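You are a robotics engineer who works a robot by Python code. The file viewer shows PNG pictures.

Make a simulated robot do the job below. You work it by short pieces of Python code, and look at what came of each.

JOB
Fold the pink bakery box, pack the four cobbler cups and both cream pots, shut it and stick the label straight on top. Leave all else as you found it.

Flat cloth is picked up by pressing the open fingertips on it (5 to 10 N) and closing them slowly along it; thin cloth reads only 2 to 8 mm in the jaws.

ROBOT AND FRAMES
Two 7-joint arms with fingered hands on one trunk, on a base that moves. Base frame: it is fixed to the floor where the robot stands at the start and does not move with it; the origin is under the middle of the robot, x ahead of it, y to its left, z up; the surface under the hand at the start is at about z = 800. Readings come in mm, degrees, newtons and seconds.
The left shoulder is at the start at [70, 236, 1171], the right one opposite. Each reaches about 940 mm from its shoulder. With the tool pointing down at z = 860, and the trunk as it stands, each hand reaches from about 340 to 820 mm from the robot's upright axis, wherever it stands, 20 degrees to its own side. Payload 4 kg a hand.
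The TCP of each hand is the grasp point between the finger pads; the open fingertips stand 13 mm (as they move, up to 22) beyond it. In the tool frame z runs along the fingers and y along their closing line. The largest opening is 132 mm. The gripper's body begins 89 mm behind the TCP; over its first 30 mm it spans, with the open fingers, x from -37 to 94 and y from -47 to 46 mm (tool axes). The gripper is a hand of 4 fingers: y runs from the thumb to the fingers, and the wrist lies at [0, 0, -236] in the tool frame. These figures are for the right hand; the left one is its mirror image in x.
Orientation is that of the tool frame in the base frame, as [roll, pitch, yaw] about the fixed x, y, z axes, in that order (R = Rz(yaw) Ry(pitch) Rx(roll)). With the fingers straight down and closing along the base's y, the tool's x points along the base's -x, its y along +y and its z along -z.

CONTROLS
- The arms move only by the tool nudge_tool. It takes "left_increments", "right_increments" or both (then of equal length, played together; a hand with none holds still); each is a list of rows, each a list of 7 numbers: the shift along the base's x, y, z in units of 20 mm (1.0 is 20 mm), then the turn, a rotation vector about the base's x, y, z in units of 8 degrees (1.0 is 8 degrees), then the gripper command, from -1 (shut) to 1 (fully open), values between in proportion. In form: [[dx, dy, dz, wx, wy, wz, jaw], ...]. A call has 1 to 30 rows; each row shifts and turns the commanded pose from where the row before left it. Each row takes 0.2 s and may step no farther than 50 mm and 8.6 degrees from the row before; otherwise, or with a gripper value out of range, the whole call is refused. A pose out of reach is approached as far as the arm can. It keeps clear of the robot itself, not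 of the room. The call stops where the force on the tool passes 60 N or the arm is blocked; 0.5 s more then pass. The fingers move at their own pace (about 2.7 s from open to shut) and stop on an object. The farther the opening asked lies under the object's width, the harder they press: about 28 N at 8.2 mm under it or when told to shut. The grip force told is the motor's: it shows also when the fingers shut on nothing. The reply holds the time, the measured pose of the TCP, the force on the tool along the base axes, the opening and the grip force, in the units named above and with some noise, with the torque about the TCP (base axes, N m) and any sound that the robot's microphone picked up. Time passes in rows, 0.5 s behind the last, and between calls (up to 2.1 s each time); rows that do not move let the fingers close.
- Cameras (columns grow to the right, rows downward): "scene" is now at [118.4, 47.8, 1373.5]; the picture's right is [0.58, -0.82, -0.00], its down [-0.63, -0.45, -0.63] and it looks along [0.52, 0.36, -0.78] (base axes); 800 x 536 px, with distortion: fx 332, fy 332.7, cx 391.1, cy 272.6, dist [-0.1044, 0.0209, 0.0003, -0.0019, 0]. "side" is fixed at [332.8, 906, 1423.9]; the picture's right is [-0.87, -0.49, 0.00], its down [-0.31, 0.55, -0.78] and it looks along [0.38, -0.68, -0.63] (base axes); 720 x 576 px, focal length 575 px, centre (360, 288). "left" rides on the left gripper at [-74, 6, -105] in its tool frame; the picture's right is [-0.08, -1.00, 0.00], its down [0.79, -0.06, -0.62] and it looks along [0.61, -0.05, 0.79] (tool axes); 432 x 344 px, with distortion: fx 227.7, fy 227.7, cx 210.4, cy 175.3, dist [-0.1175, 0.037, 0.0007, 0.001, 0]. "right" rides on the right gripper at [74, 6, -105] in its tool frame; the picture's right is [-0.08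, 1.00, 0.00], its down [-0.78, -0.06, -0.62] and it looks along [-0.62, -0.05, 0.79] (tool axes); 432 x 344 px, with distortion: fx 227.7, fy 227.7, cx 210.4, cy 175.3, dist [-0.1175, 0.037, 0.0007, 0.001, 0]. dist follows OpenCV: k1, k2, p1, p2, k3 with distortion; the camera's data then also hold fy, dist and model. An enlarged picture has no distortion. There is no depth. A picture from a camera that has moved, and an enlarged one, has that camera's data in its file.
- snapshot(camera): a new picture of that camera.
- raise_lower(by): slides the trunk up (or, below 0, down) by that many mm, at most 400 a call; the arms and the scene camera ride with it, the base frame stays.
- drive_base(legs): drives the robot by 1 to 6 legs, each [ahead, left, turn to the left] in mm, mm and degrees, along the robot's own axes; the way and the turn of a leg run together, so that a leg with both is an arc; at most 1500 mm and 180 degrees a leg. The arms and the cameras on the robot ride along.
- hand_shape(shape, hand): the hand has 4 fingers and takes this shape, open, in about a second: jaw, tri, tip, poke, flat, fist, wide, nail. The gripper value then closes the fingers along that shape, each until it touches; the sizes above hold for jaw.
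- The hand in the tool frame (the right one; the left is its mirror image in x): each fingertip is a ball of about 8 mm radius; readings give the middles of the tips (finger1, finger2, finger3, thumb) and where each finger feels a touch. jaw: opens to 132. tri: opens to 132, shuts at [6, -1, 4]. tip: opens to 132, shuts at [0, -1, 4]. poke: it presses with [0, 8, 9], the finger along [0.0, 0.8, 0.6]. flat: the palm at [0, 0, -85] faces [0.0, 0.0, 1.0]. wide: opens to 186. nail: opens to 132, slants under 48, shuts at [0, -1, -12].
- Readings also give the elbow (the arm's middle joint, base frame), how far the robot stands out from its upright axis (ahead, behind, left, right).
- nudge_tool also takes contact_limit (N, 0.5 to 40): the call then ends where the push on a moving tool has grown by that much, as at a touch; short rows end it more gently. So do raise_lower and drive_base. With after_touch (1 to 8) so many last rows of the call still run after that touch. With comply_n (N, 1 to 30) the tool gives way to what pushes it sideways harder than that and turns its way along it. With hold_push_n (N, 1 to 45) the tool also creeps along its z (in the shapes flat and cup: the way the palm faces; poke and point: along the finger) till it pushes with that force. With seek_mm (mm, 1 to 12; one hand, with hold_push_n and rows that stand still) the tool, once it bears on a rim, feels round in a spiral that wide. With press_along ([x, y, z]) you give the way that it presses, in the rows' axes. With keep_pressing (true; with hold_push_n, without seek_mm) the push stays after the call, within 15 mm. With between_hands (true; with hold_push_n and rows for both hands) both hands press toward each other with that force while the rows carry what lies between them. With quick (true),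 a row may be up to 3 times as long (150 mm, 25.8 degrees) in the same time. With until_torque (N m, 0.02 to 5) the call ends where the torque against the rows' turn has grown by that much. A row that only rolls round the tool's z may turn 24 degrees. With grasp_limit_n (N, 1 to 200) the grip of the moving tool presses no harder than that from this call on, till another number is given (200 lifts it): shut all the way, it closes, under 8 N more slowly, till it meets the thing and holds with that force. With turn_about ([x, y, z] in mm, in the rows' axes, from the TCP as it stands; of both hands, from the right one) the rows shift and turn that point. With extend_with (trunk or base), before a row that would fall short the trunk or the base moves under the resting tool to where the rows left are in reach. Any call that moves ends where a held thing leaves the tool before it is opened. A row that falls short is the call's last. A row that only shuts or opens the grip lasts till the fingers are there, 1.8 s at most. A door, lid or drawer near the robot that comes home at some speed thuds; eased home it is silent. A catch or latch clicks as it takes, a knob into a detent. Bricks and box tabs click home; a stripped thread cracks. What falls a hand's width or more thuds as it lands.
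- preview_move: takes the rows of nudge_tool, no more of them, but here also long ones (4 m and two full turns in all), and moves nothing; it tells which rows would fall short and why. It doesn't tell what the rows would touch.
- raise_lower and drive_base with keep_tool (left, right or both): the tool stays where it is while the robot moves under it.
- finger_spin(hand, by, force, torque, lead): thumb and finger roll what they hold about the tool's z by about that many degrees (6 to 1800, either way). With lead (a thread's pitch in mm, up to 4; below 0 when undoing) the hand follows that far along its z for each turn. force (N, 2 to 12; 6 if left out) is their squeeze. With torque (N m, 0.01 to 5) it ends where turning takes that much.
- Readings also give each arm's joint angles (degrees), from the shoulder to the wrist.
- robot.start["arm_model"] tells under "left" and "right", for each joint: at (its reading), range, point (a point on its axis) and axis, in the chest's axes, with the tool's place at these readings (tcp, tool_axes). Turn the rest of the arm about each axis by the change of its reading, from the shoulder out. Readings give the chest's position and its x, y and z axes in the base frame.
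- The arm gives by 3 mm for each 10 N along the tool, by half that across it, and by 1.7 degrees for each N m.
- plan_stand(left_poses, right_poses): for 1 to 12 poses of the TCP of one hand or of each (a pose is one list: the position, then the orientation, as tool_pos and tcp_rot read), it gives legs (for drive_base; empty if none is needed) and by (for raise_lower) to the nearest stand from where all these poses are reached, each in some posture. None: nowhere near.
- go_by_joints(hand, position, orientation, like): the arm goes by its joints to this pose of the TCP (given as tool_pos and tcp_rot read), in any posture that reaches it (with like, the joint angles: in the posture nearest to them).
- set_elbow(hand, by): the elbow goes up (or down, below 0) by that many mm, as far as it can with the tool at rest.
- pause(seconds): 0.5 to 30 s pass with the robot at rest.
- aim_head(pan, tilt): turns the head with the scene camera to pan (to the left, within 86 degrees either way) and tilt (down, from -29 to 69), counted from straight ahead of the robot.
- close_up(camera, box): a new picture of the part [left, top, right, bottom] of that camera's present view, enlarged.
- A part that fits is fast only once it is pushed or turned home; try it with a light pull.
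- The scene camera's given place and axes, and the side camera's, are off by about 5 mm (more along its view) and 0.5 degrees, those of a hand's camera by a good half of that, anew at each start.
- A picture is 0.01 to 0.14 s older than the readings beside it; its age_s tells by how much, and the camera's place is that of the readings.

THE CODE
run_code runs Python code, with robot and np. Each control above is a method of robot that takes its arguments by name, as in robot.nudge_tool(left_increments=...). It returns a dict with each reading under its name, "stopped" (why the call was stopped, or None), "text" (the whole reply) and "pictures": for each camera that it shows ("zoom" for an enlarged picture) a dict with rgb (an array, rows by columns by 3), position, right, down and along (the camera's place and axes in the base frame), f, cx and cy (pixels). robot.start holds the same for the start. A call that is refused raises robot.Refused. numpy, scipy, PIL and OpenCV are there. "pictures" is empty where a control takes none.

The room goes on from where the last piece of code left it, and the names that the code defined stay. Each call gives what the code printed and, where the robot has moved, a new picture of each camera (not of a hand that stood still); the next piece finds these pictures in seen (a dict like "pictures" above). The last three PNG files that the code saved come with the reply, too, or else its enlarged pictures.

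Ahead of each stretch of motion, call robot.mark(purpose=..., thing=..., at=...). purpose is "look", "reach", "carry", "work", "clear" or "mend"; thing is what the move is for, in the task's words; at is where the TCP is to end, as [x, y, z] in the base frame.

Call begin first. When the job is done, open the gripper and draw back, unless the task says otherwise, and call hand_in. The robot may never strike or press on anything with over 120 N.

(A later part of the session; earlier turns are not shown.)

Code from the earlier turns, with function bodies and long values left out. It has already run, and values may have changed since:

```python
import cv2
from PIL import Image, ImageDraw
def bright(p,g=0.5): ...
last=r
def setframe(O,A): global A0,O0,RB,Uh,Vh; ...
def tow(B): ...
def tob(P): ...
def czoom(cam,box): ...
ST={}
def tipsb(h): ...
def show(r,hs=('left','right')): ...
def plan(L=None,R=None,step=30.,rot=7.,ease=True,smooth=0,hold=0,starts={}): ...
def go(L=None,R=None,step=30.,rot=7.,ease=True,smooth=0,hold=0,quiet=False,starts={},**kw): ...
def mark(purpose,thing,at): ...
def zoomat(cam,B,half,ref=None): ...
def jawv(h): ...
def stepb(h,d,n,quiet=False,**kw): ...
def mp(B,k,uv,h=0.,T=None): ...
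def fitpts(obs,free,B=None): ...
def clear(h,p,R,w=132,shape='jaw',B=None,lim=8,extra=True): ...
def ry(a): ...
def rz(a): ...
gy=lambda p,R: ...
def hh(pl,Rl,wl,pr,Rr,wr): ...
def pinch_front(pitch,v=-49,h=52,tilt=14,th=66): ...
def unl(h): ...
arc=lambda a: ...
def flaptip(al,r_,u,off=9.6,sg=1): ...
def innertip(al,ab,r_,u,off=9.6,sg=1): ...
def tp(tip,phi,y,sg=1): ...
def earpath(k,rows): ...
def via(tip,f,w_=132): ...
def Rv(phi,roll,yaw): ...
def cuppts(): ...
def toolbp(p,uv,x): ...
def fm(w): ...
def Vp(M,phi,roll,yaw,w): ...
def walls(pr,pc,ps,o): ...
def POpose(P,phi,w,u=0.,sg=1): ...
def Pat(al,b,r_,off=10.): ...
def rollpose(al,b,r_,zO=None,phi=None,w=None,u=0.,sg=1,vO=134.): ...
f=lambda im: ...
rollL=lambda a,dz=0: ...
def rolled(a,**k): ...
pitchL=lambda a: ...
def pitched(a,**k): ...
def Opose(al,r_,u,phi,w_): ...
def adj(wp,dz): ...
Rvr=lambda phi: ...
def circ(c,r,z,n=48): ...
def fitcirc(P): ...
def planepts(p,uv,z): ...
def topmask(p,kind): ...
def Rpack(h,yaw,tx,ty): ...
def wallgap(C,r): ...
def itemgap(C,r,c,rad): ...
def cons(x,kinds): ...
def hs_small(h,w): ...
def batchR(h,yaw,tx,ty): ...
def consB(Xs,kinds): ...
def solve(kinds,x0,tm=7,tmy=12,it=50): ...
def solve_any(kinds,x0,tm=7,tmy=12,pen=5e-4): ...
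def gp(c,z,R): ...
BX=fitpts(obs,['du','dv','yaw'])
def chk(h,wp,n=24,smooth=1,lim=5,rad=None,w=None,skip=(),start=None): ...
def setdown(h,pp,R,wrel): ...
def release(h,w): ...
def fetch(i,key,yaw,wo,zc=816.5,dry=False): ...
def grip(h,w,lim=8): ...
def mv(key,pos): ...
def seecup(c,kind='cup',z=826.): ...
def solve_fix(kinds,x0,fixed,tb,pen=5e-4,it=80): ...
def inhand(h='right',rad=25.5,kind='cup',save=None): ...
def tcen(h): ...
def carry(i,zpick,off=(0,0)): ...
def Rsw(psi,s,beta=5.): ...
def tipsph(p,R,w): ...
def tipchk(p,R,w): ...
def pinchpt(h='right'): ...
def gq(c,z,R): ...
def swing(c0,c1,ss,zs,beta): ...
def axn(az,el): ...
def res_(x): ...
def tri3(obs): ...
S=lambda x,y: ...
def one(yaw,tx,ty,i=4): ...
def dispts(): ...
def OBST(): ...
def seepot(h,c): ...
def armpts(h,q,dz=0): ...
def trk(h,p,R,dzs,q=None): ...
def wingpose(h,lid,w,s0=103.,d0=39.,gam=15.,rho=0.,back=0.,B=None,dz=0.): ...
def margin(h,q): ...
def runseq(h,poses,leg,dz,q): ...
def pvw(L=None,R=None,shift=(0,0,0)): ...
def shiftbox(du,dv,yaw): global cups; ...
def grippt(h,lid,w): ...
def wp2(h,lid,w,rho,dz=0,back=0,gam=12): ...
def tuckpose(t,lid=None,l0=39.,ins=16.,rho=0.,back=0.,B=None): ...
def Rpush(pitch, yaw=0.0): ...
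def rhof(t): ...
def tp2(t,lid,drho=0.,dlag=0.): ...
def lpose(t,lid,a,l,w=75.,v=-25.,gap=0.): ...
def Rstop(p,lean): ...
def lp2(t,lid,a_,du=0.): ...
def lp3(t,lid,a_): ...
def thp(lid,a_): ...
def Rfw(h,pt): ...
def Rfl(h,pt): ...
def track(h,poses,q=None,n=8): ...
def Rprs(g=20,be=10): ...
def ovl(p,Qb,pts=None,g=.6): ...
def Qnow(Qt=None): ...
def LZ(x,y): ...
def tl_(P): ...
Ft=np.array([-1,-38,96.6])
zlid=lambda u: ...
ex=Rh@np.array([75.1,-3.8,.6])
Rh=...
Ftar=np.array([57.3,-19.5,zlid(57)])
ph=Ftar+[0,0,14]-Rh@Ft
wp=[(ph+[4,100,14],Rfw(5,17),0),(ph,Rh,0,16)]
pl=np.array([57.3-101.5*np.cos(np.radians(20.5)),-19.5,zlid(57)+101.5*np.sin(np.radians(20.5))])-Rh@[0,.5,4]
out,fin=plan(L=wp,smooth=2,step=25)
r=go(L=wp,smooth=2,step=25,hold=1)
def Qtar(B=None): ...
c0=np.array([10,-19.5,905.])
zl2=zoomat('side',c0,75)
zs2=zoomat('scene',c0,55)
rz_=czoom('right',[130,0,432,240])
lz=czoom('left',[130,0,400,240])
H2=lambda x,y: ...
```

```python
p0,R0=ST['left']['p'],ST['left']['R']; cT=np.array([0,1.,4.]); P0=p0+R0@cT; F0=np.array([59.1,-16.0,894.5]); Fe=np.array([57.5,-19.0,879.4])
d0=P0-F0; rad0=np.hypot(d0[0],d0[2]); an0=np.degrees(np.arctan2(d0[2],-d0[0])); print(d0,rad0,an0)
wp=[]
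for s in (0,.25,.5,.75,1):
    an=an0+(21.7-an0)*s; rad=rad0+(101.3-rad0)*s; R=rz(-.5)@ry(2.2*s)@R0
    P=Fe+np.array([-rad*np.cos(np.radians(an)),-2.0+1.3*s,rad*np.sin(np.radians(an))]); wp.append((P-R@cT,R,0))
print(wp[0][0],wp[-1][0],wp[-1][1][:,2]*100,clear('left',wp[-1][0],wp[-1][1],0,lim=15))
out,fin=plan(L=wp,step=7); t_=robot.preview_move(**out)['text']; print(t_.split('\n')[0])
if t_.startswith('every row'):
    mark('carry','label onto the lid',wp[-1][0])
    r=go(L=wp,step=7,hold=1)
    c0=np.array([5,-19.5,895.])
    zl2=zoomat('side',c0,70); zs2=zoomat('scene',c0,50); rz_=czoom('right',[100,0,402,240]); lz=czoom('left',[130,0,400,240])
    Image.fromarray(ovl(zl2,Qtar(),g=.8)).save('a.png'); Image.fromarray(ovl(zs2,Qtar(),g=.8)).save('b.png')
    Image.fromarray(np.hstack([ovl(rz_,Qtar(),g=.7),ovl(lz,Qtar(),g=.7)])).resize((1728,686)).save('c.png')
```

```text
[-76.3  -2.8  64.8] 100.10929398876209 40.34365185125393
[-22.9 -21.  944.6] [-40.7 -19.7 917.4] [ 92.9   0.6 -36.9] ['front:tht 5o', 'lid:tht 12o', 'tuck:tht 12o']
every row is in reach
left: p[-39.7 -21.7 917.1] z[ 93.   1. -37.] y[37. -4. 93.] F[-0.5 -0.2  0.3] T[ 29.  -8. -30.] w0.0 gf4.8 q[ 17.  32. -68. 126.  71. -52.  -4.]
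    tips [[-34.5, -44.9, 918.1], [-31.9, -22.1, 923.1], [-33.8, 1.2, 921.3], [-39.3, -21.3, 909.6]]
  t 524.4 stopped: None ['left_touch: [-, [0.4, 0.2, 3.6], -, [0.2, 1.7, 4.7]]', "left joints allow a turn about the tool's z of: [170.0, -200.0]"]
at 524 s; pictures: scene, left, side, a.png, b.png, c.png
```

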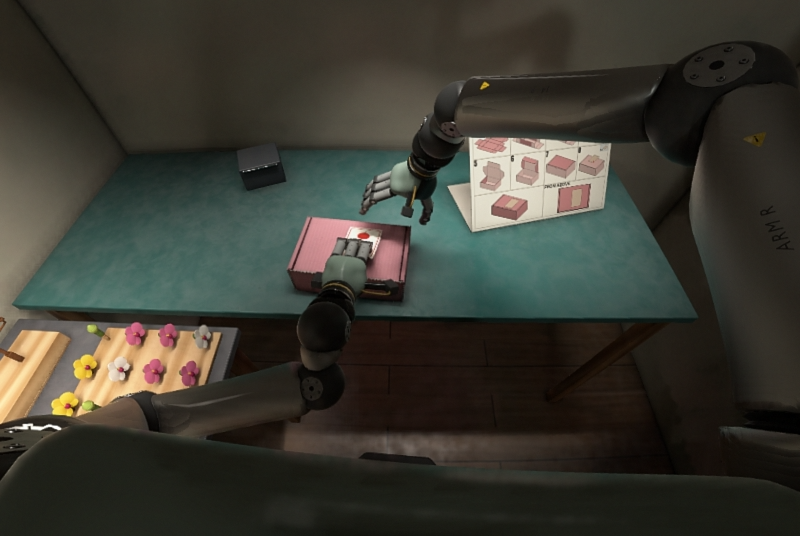

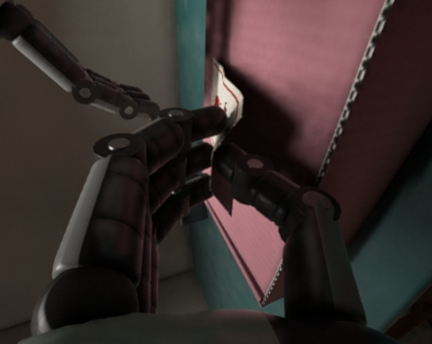

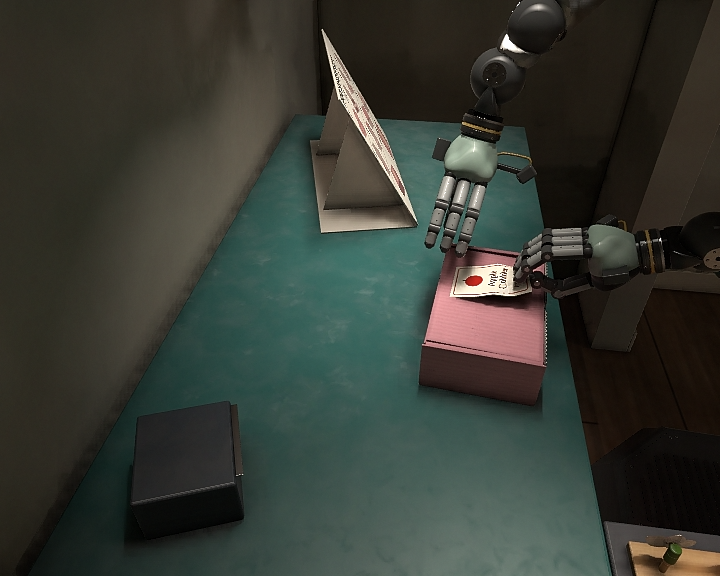

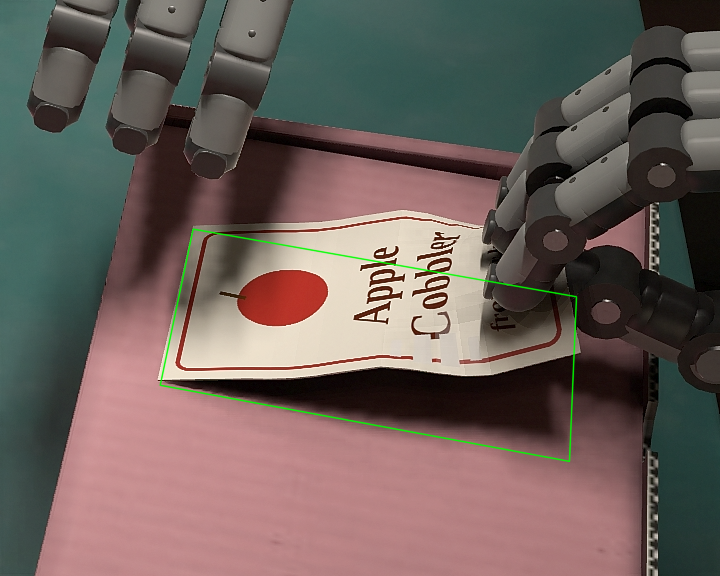

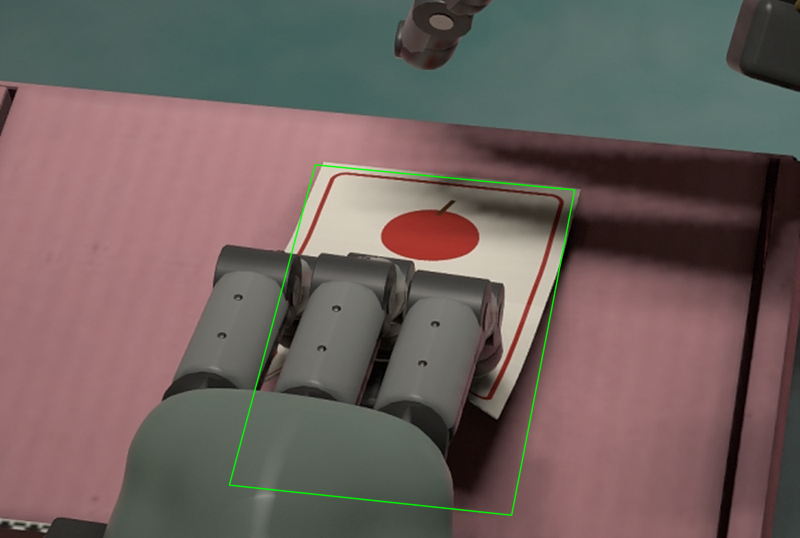

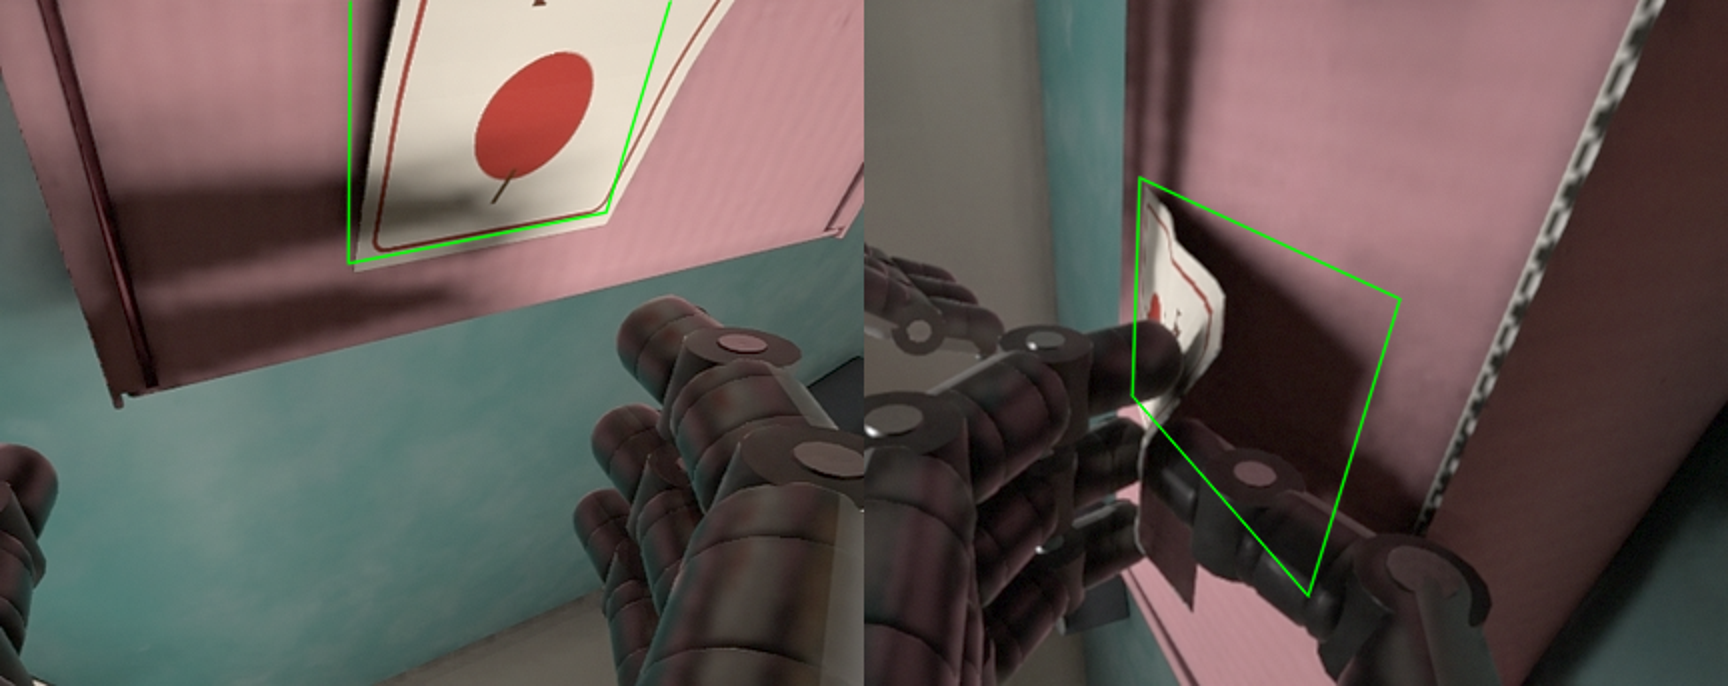

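```python
tp=tipsb('right')[0]; pR0,RR0=ST['right']['p'],ST['right']['R']; tgt=pR0+np.array([47.5,-20,894.5])-tp
print(clear('right',tgt+[0,0,-8],RR0,121,lim=20))
mark('work','label, pressing its far end on the lid',tgt+[0,0,-7])
r=go(R=[(tgt,RR0,None)],step=16,quiet=True)
r=stepb('right',(0,0,-11),8,contact_limit=4.5); show(r,['left'])
zl2=zoomat('side',c0,70); zs2=zoomat('scene',c0,50); rz_=czoom('right',[100,0,402,240])
Image.fromarray(ovl(zl2,Qtar(),g=.8)).save('a.png'); Image.fromarray(ovl(zs2,Qtar(),g=.8)).save('b.png'); Image.fromarray(ovl(rz_,Qtar(),g=.7)).resize((864,686)).save('c.png')
```

```text
['back:f+0d 7i', 'lid:f+23d 1o', 'oR:thd 17o']
right: p[ 72.6 -87.3 872.6] z[ 17.  35. -92.] y[-6. 94. 34.] F[ 0.2 -0.7  1.5] T[130.  59.  20.] w121.7 gf0.0 q[ 101.    6. -127.   72.  -35.   17.   77.]
    tips [[46.8, -20.2, 887.7], [69.6, -22.0, 891.1], [92.1, -21.9, 894.8], [77.4, -151.4, 844.8]]
  t 527.6 stopped: None ['left_touch: [-, [0.3, 1.3, 3.7], -, [0.5, 1.0, 4.1]]', 'right_touch: [[23.3, 67.3, 10.1], -, -, -]', "right joints allow a turn about the tool's z of: [140.0, -260.0]"]
left: p[-39.5 -21.9 916.9] z[ 93.   1. -37.] y[37. -4. 93.] F[ 1.1 -0.7 -1.4] T[-17. -26.  40.] w0.0 gf5.6 q[ 17.  32. -68. 126.  71. -52.  -4.]
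    tips [[-34.3, -45.1, 917.9], [-31.7, -22.2, 922.9], [-33.7, 1.0, 921.1], [-39.2, -21.4, 909.4]]
  t 527.6 stopped: None ['left_touch: [-, [0.3, 1.3, 3.7], -, [0.5, 1.0, 4.1]]', 'right_touch: [[23.3, 67.3, 10.1], -, -, -]', "right joints allow a turn about the tool's z of: [140.0, -260.0]"]
at 528 s; pictures: scene, right, side, a.png, b.png, c.png
```

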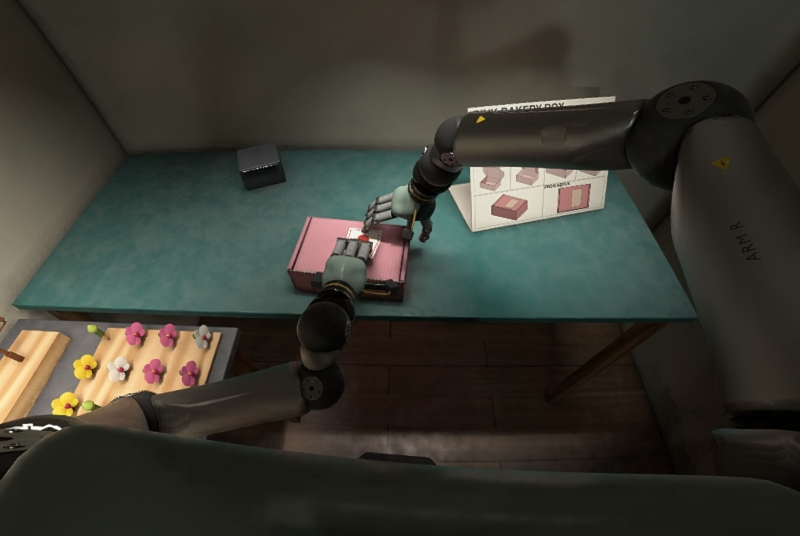

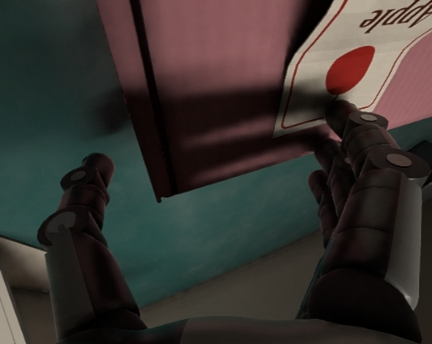

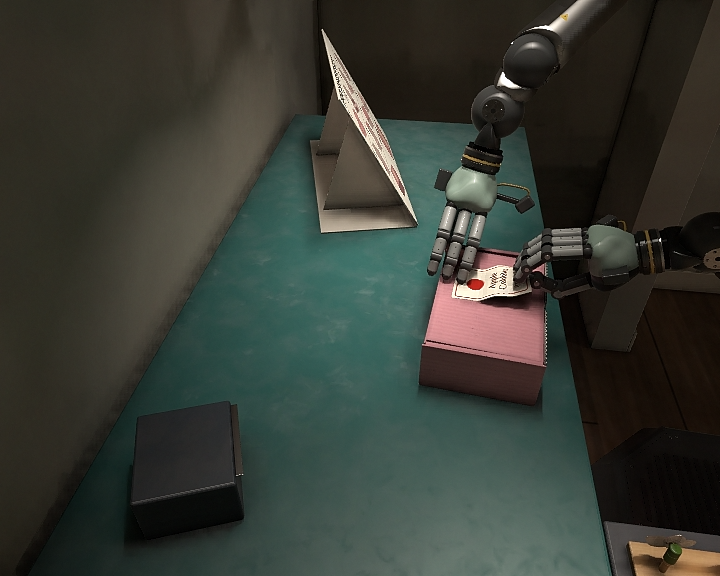

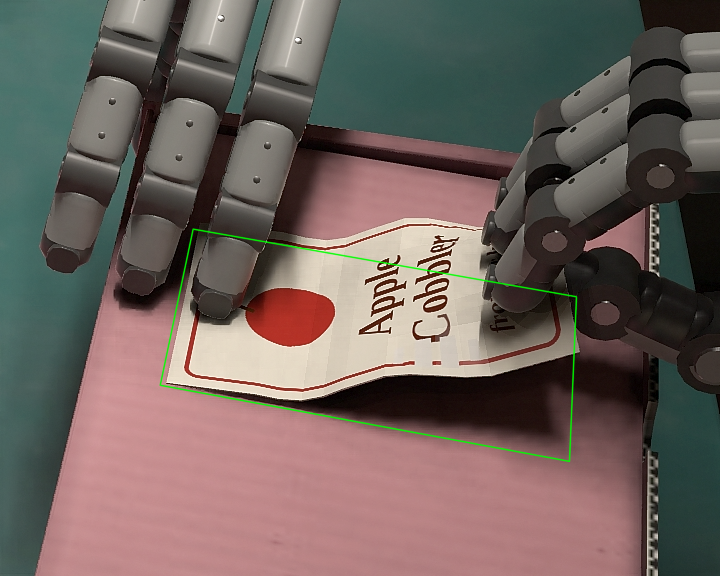

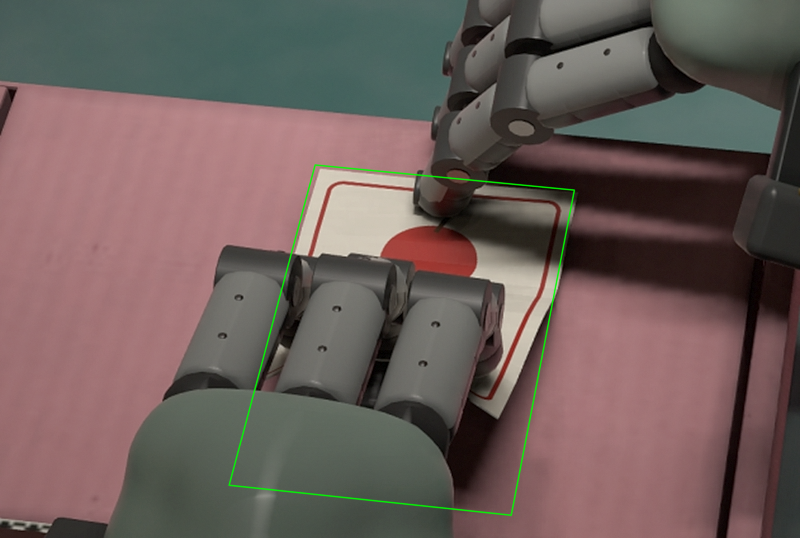

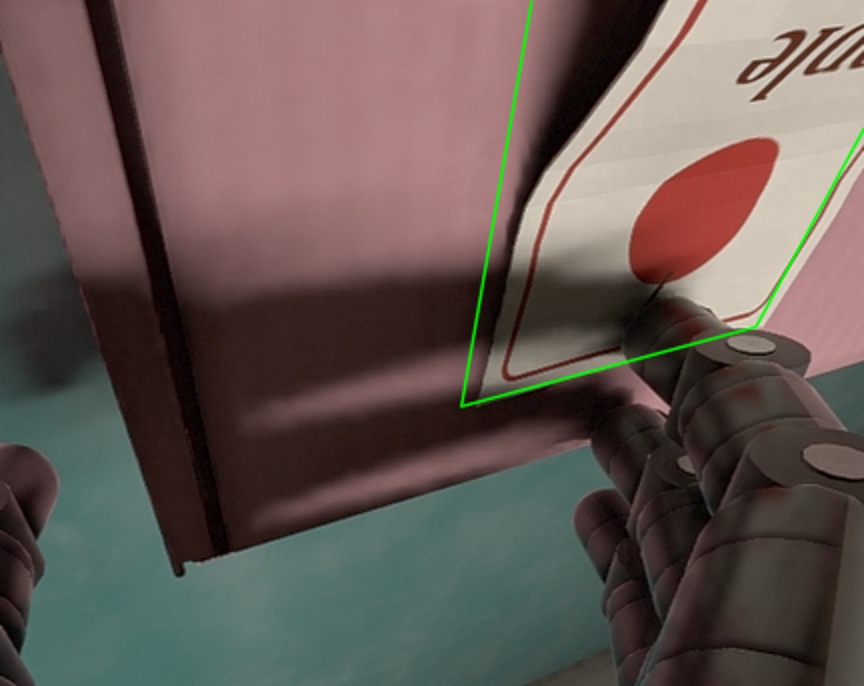

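```python
dl_=RB@np.array([1.0,0.5,-1.0])/20/3; dr_=RB@np.array([0,0,-3.0])/20/3
r=robot.nudge_tool(left_increments=[[*map(float,dl_),0,0,0,-1.0]]*3+[[0,0,0,0,0,0,-1.0]]*2,right_increments=[[*map(float,dr_),0,0,0,jawv('right')]]*3+[[0,0,0,0,0,0,jawv('right')]]*2); show(r)
zl2=zoomat('side',c0,70); zs2=zoomat('scene',c0,50); rz_=czoom('right',[200,0,402,160])
Image.fromarray(ovl(zl2,Qtar(),g=.8)).save('a.png'); Image.fromarray(ovl(zs2,Qtar(),g=.8)).save('b.png'); Image.fromarray(bright(rz_,.6)).resize((864,686)).save('c.png')
```

```text
left: p[-38.  -20.5 918.1] z[ 93.   1. -37.] y[37. -4. 93.] F[ 1.2  0.2 -0.6] T[  2. -32. -20.] w0.0 gf5.2 q[ 18.  32. -68. 126.  70. -52.  -4.]
    tips [[-32.8, -43.7, 919.1], [-30.2, -20.8, 924.1], [-32.2, 2.4, 922.3], [-37.7, -20.1, 910.6]]
right: p[ 72.  -86.8 871.2] z[ 16.  35. -92.] y[-6. 94. 34.] F[0.3 1.7 3.8] T[239.  81.  30.] w121.3 gf0.1 q[ 101.    6. -127.   72.  -35.   17.   77.]
    tips [[46.5, -20.0, 887.7], [69.0, -21.5, 889.8], [91.5, -21.5, 893.5], [76.7, -150.9, 843.2]]
  t 528.9 stopped: None ['left_mean force: [0.8, -0.24, -1.22]', 'left_touch: [-, [-0.4, 1.3, 4.5], -, [0.0, 0.6, 3.8]]', 'right_mean force: [-0.88, -0.26, 3.46]', 'right_touch: [[23.1, 68.9, 10.6], -, -, -]', "left joints allow a turn about the tool's z of: [170.0, -200.0]", "right joints allow a turn about the tool's z of: [140.0, -260.0]"]
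at 529 s; pictures: scene, side, a.png, b.png, c.png
```

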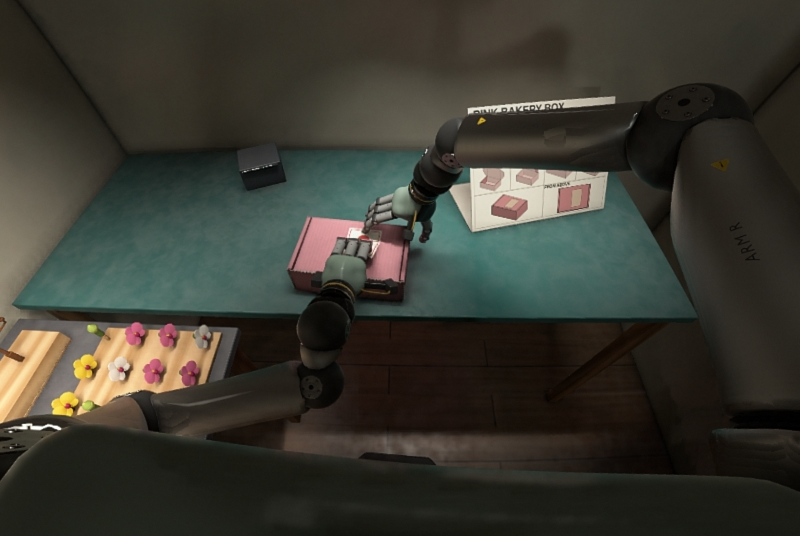

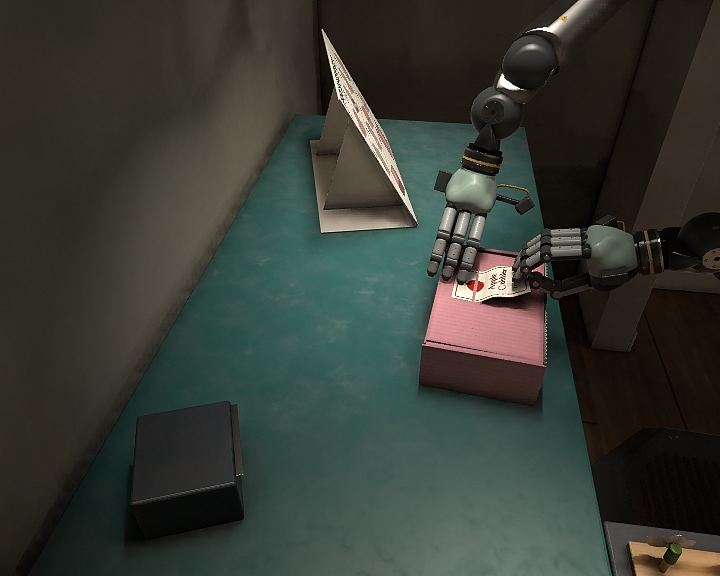

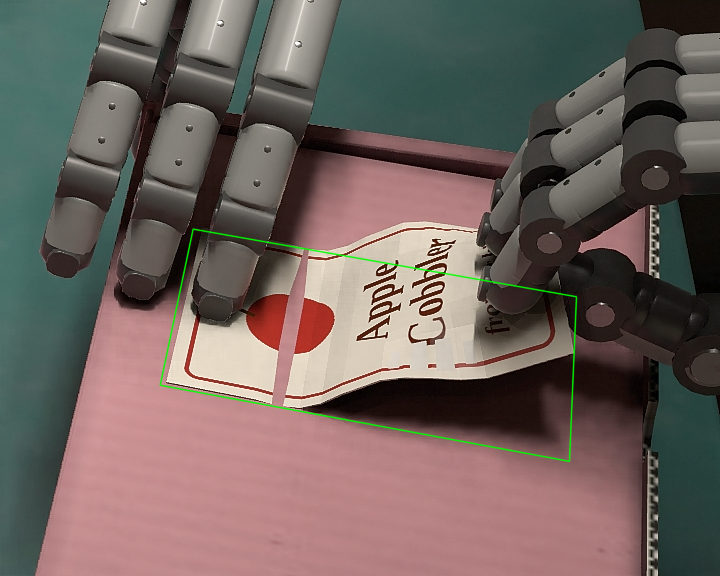

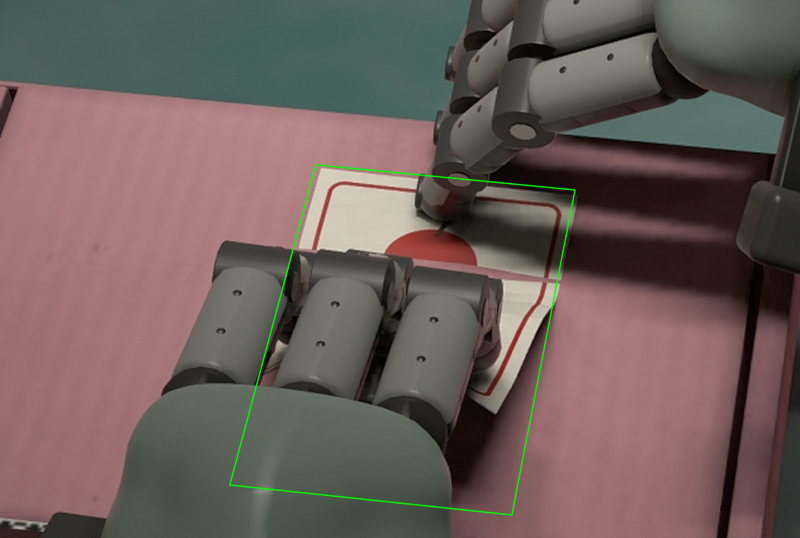

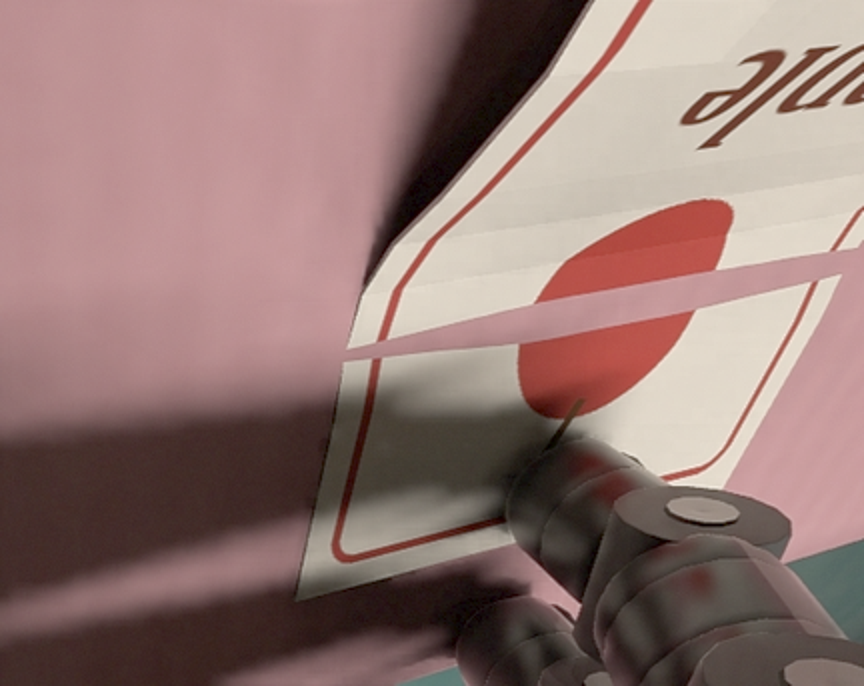

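```python
p0,R0=ST['left']['p'],ST['left']['R']
wp=[(p0+[-3.5,0,-3],R0,0),(p0+[-9,0,-3],R0,12),(p0+[-24,0,-7],R0,14),(p0+[-50,0,-7],R0,14)]
for q in wp: print(q[0],clear('left',q[0],q[1],q[2],lim=15))
wpo=[((-110,60,945),Rfw(-12,26),14)]
pvw(L=wp+wpo)
```

```text
[-41.5 -20.5 915.1] ['front:tht 4o', 'lid:tht 11o', 'tuck:tht 11o']
[-47.  -20.5 915.1] ['front:tht 3o', 'lid:tht 10o', 'tuck:tht 10o']
[-62.  -20.5 911.1] ['front:thd 4o', 'lid:thd 9o', 'tuck:thd 9o']
[-88.  -20.5 911.1] ['front:thd 8o', 'lid:thd 15o', 'tuck:thd 15o']
every row is in reach
at 529 s; pictures: scene, side
```

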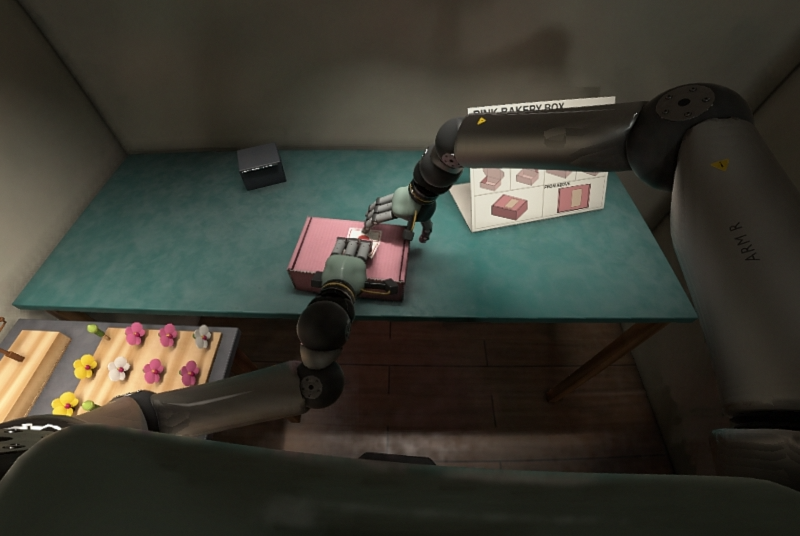

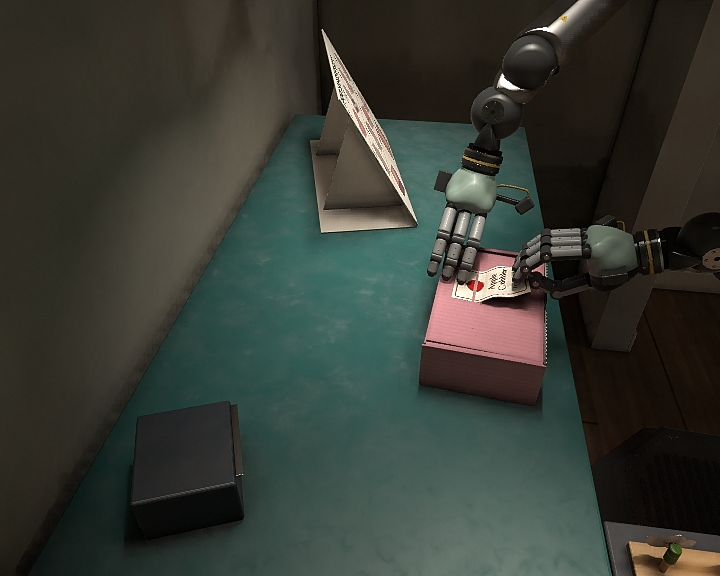

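```python
mark('clear','label, letting go of its near end',p0+[-52,0,-4])
release('left',10)
wp=[(p0+[-9,0,-1],R0,11,6),(p0+[-24,0,-5],R0,13,8),(p0+[-52,0,-4],R0,14,14)]
r=go(L=wp,contact_limit=6); show(r,['right'])
zl2=zoomat('side',c0,70); zs2=zoomat('scene',c0,50); rz_=czoom('right',[200,0,402,160]); lz=czoom('left',[130,0,400,240])
Image.fromarray(ovl(zl2,Qtar(),g=.8)).save('a.png'); Image.fromarray(ovl(zs2,Qtar(),g=.8)).save('b.png'); Image.fromarray(np.hstack([bright(rz_,.6),bright(lz,.6)])).resize((1728,686)).save('c.png')
```

```text
left: p[-52.9 -21.5 913. ] z[ 93.   1. -37.] y[37. -4. 93.] F[ 1.8  0.4 -0.7] T[-4. 22. 10.] w13.3 gf0.0 q[ 13.  31. -66. 127.  70. -49.  -7.]
    tips [[-43.0, -45.9, 923.0], [-43.6, -22.7, 924.0], [-42.3, 1.2, 925.9], [-55.9, -21.0, 897.5]]
  t 531.9 stopped: stopped in row 4 (left hand): the force on the tool changed by as much as was asked; the commanded pose now lies on the row's line, as far along as the tool got ['left_touch: [-, -, -, [-0.1, -6.4, 2.8]]', 'right_touch: [[22.7, 63.2, 12.9], -, -, -]', "left joints allow a turn about the tool's z of: [170.0, -200.0]", "stopped in row 4 (left hand): the force on the tool changed by as much as was asked; the commanded pose now lies on the row's line, as far along as the tool got"]
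right: p[ 70.8 -86.  873.4] z[ 16.  36. -92.] y[-6. 93. 36.] F[-1.   0.4  3.4] T[227.  74.  60.] w121.0 gf0.1 q[ 101.    7. -127.   73.  -34.   17.   77.]
    tips [[45.2, -23.1, 887.2], [67.5, -21.0, 892.9], [90.1, -20.8, 896.4], [75.7, -149.6, 844.5]]
  t 531.9 stopped: stopped in row 4 (left hand): the force on the tool changed by as much as was asked; the commanded pose now lies on the row's line, as far along as the tool got ['left_touch: [-, -, -, [-0.1, -6.4, 2.8]]', 'right_touch: [[22.7, 63.2, 12.9], -, -, -]', "left joints allow a turn about the tool's z of: [170.0, -200.0]", "stopped in row 4 (left hand): the force on the tool changed by as much as was asked; the commanded pose now lies on the row's line, as far along as the tool got"]
at 532 s; pictures: scene, left, side, a.png, b.png, c.png
```

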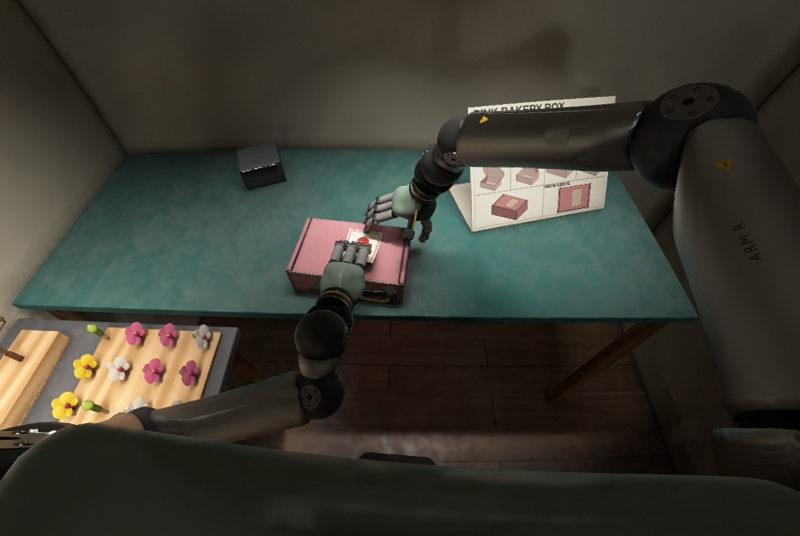

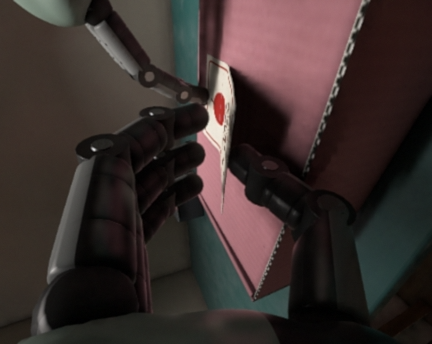

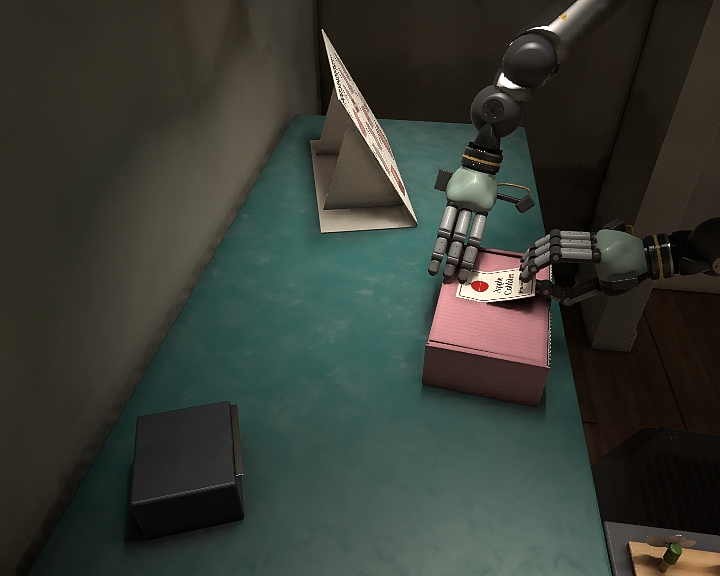

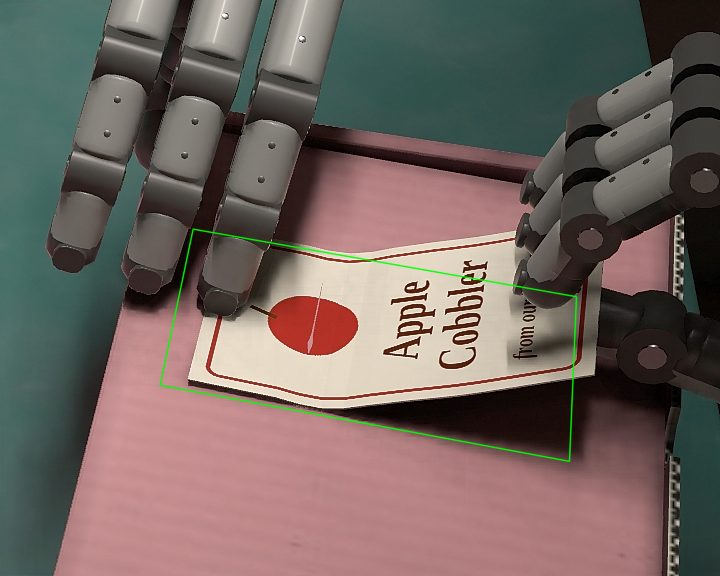

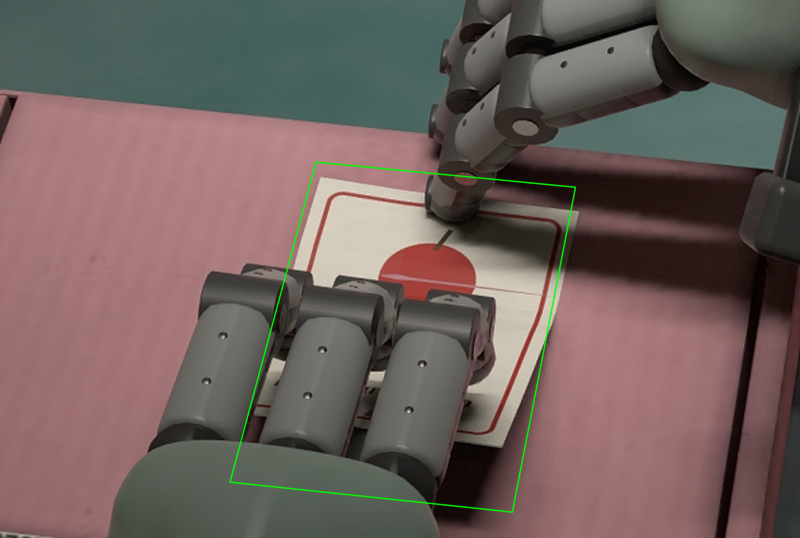

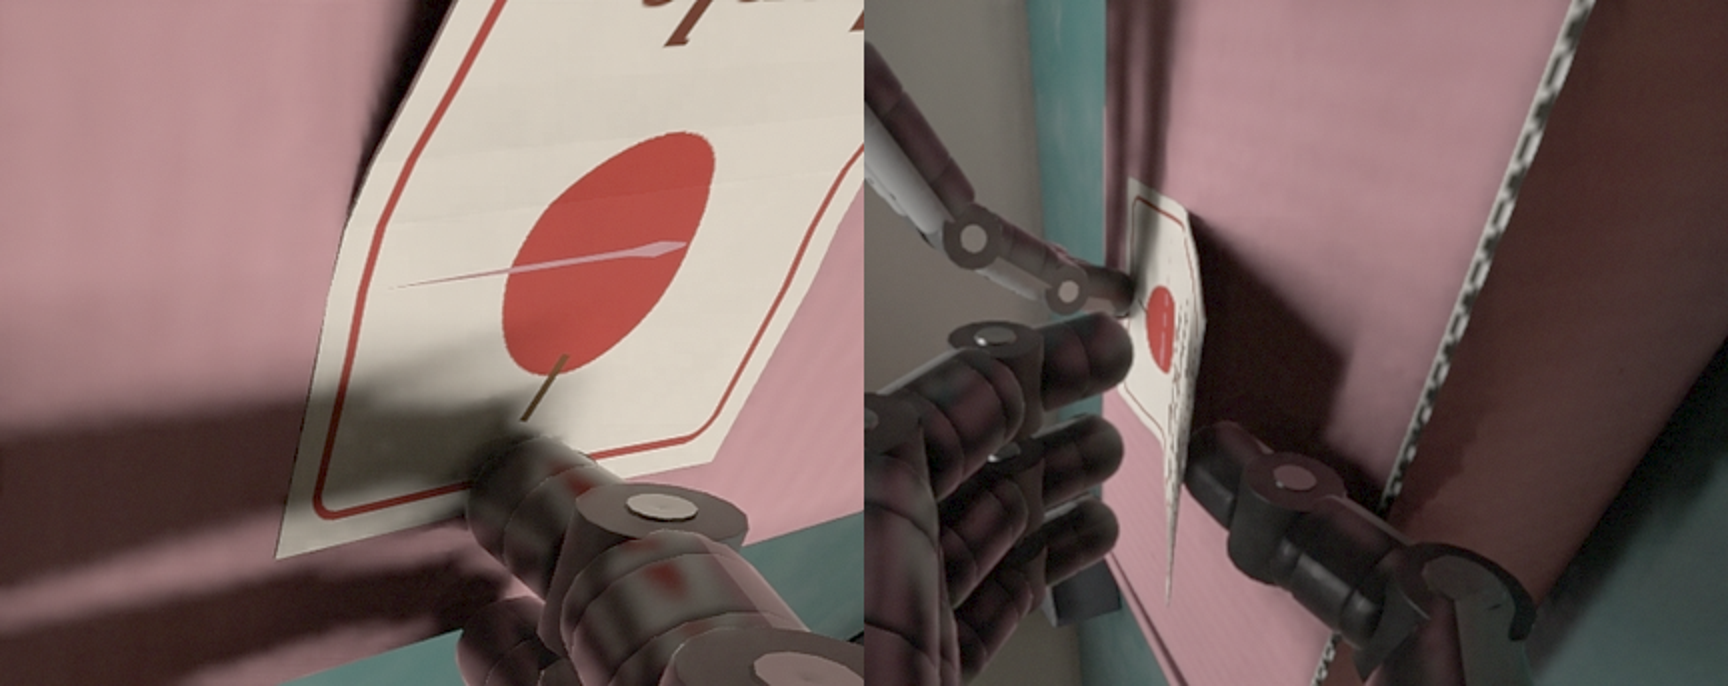

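```python
a=czoom('side',[415,235,595,415]); b=czoom('scene',[275,205,425,315]); Image.fromarray(bright(a,.7)).save('a.png'); Image.fromarray(bright(b,.7)).save('b.png')
z=czoom('side',[490,265,570,329]); lz2=czoom('left',[190,110,320,215]); Image.fromarray(np.hstack([bright(z,.55),cv2.resize(bright(lz2,.45),(725,576))])).save('c.png')
NL_,e=tri3([(zl2,(596,376)),(lz,H2(1168-864,607))]); print('NL',NL_,e,tl_(NL_))
FL_,e=tri3([(zl2,(189,381)),(rz_,H2(716,460))]); print('FL',FL_,e); FR_,e=tri3([(zs2,(578,212)),(rz_,H2(276,557)),(lz,H2(1130-864,179))]); print('FR',FR_,e)
print(tri3([(zl2,(189,381)),(zs2,(321,178))]))
print(last['text'])
```

```text
NL [-58.8  19.6 907.3] [0.1, 0.1] [40.7 -9.4 -3.1]
FL [ 50.3  18.5 882.8] [1.1, 1.1]
FR [ 48.4 -57.8 879.4] [2.3, 2.2, 1.6]
(array([ 49.7,  15.7, 880.2]), [0.4, 0.4])
clock: 531.9
left_tool_pos: [441.4, 209.2, 913.0]
left_tcp_rot: [111.9, -2.5, 104.3]
left_wrist_force: [1.6, 0.8, -0.7]
left_torque: [-0.01, 0.02, 0.01]
left_gripper_width: 13.3
left_gripper_force: 0.0
left_shape: jaw
left_fingertips: [[-23.8, 14.0, 5.3], [-0.6, 13.7, 4.5], [23.4, 14.9, 5.1], [-0.2, -15.5, 2.9]]
left_touch: [-, -, -, [-0.1, -6.4, 2.8]]
left_joint angles: [13.0, 30.7, -65.7, 127.2, 70.2, -49.2, -6.9]
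left_elbow: [-10.1, 349.3, 933.8]
right_tool_pos: [577.5, 178.8, 873.4]
right_tcp_rot: [158.8, 9.6, -165.0]
right_wrist_force: [-1.1, 0.1, 3.4]
right_torque: [0.2, 0.13, 0.06]
right_gripper_width: 121.0
right_gripper_force: 0.1
right_shape: jaw
right_fingertips: [[22.9, 65.1, 6.1], [-0.1, 67.8, 5.1], [-22.9, 67.8, 5.4], [0.0, -69.9, 4.3]]
right_touch: [[22.7, 63.2, 12.9], -, -, -]
right_joint angles: [101.1, 6.8, -126.7, 72.6, -34.4, 17.2, 76.9]
right_elbow: [436.8, -180.4, 1284.8]
left joints allow a turn about the tool's z of: [170.0, -200.0]
trunk travel left (down, up): [-714.0, 226.0]
robot x, y, heading: [-36.0, -64.4, 17.6]
stands out: [691.0, 288.0, 464.0, 333.0]
chest position: [-31.6, -63.7, 1235.2]
chest axes: [[0.9524, 0.3048, -0.0029], [-0.3048, 0.9524, -0.0006], [0.0026, 0.0015, 1.0]]
head pan, tilt: [4.9, 54.0]
stopped in row 4 (left hand): the force on the tool changed by as much as was asked; the commanded pose now lies on the row's line, as far along as the tool got
at 532 s; pictures: a.png, b.png, c.png
```

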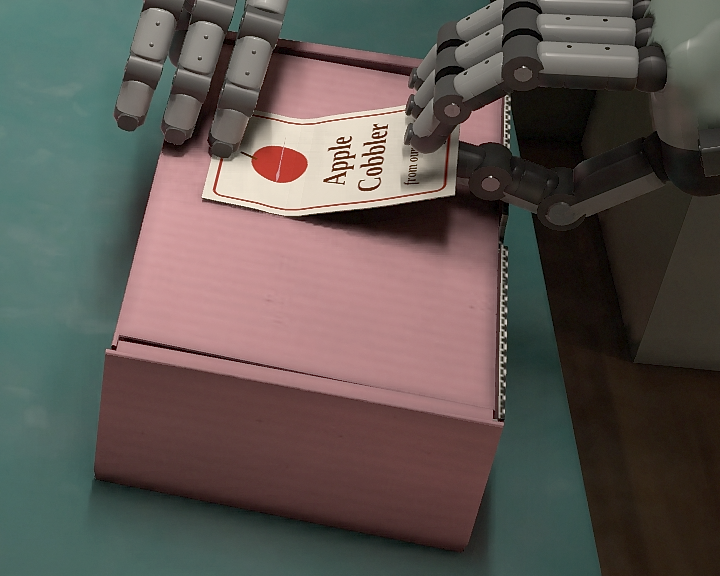

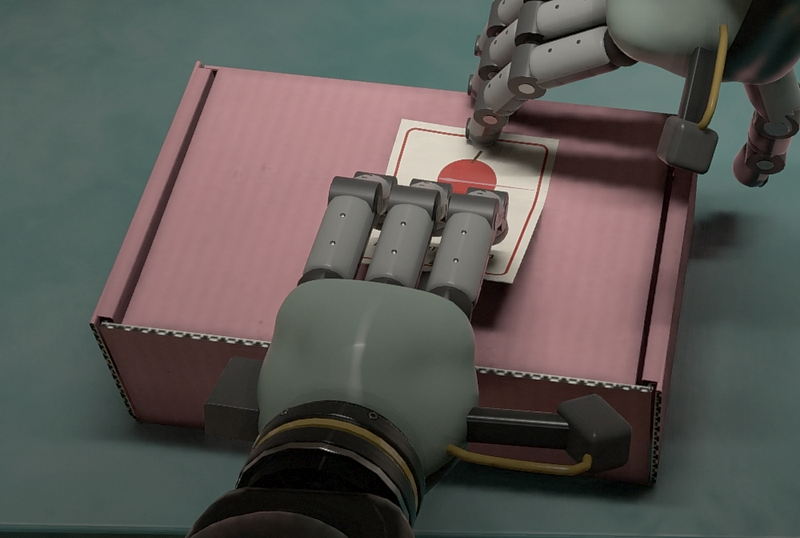

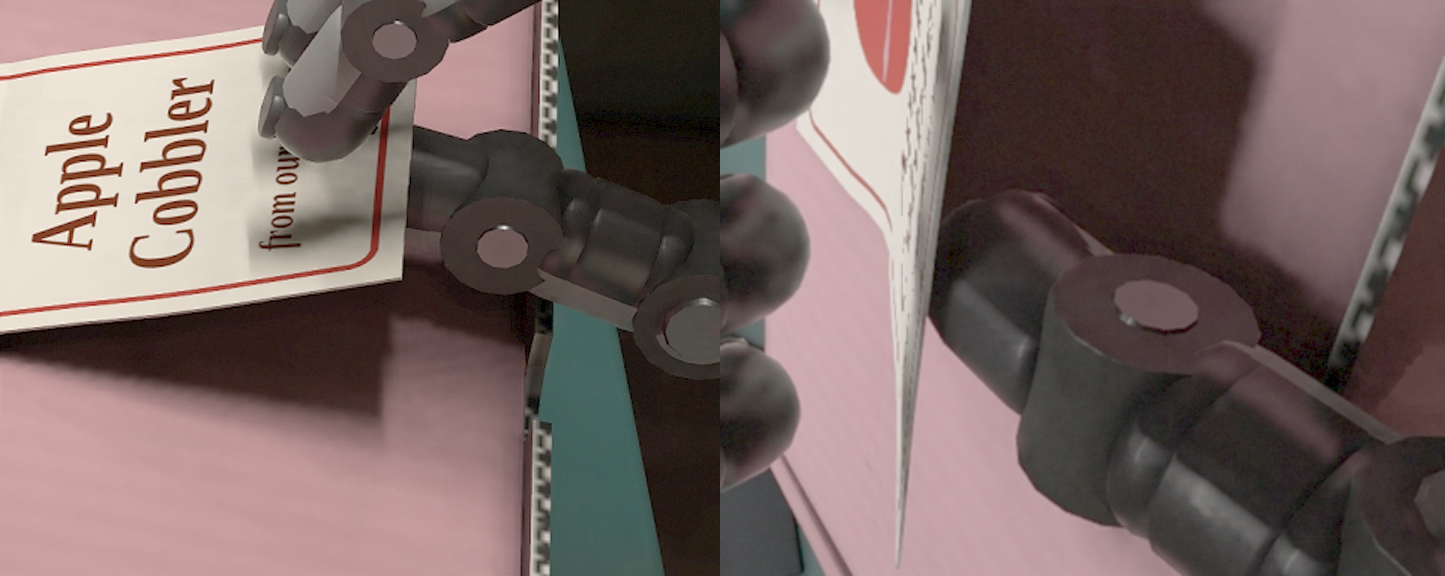

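```python
obs=[(a,(94,478),'oL',(80.3,123,-1.35)),(a,(464,552),'oL',(-80.3,123,-1.35)),(a,(106,350),'oL',(80.3,201.3,-1.35)),(a,(504,424),'oL',(-80.3,201.3,-1.35)),
(a,(505,420),'front',(-157,119.5,-1.35)),
(b,(135,423),'oL',(-80.3,123,-1.35)),(b,(655,486),'oR',(-80.3,-123,-1.35)),(b,(90,323),'oL',(-80.3,201.3,-1.35)),(b,(662,391),'oR',(-80.3,-201.3,-1.35)),(b,(196,62),'oL',(80.3,201.3,-1.35))]
B1=fitpts(obs,['du','dv','yaw','front'])
BX.update(front=B1['front']); FLw,FRw=tow(FL_),tow(FR_); shiftbox(B1['du'],B1['dv'],B1['yaw']); print('label far corners on lid',tob(FLw),tob(FRw))
p0,R0=ST['left']['p'],ST['left']['R']; print(p0,tipsb('right'))
for d in ((0,0,0),(-7,0,0),(-14,0,0),(-25,0,1),(-40,0,3)): print(d,clear('left',p0+d,R0,14,lim=15))
```

```text
{'du': -5.6, 'dv': 0.4, 'yaw': -0.6, 'front': 89.4} res [0.4 0.6 0.6 0.5 1.2 1.3 0.4 0.4 0.5 0.3]
label far corners on lid [ 55.7  18.7 882.8] [ 54.5 -57.6 879.4]
[-47.1 -22.3 913. ] [[  51.   -23.   887.2]
 [  73.3  -20.6  892.9]
 [  95.8  -20.2  896.4]
 [  82.8 -149.1  844.5]]
(0, 0, 0) ['front:tht 1o', 'lid:tht 8o', 'tuck:tht 8o']
(-7, 0, 0) ['front:tht 4o', 'lid:tht 10o', 'tuck:tht 10o']
(-14, 0, 0) ['front:thd 5o', 'lid:thd 11o', 'tuck:thd 11o']
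(-25, 0, 1) ['front:thd 7o', 'lid:thd 12o', 'tuck:thd 12o']
(-40, 0, 3) ['front:thd 12o']
at 532 s; pictures: none, as the robot has not moved
```

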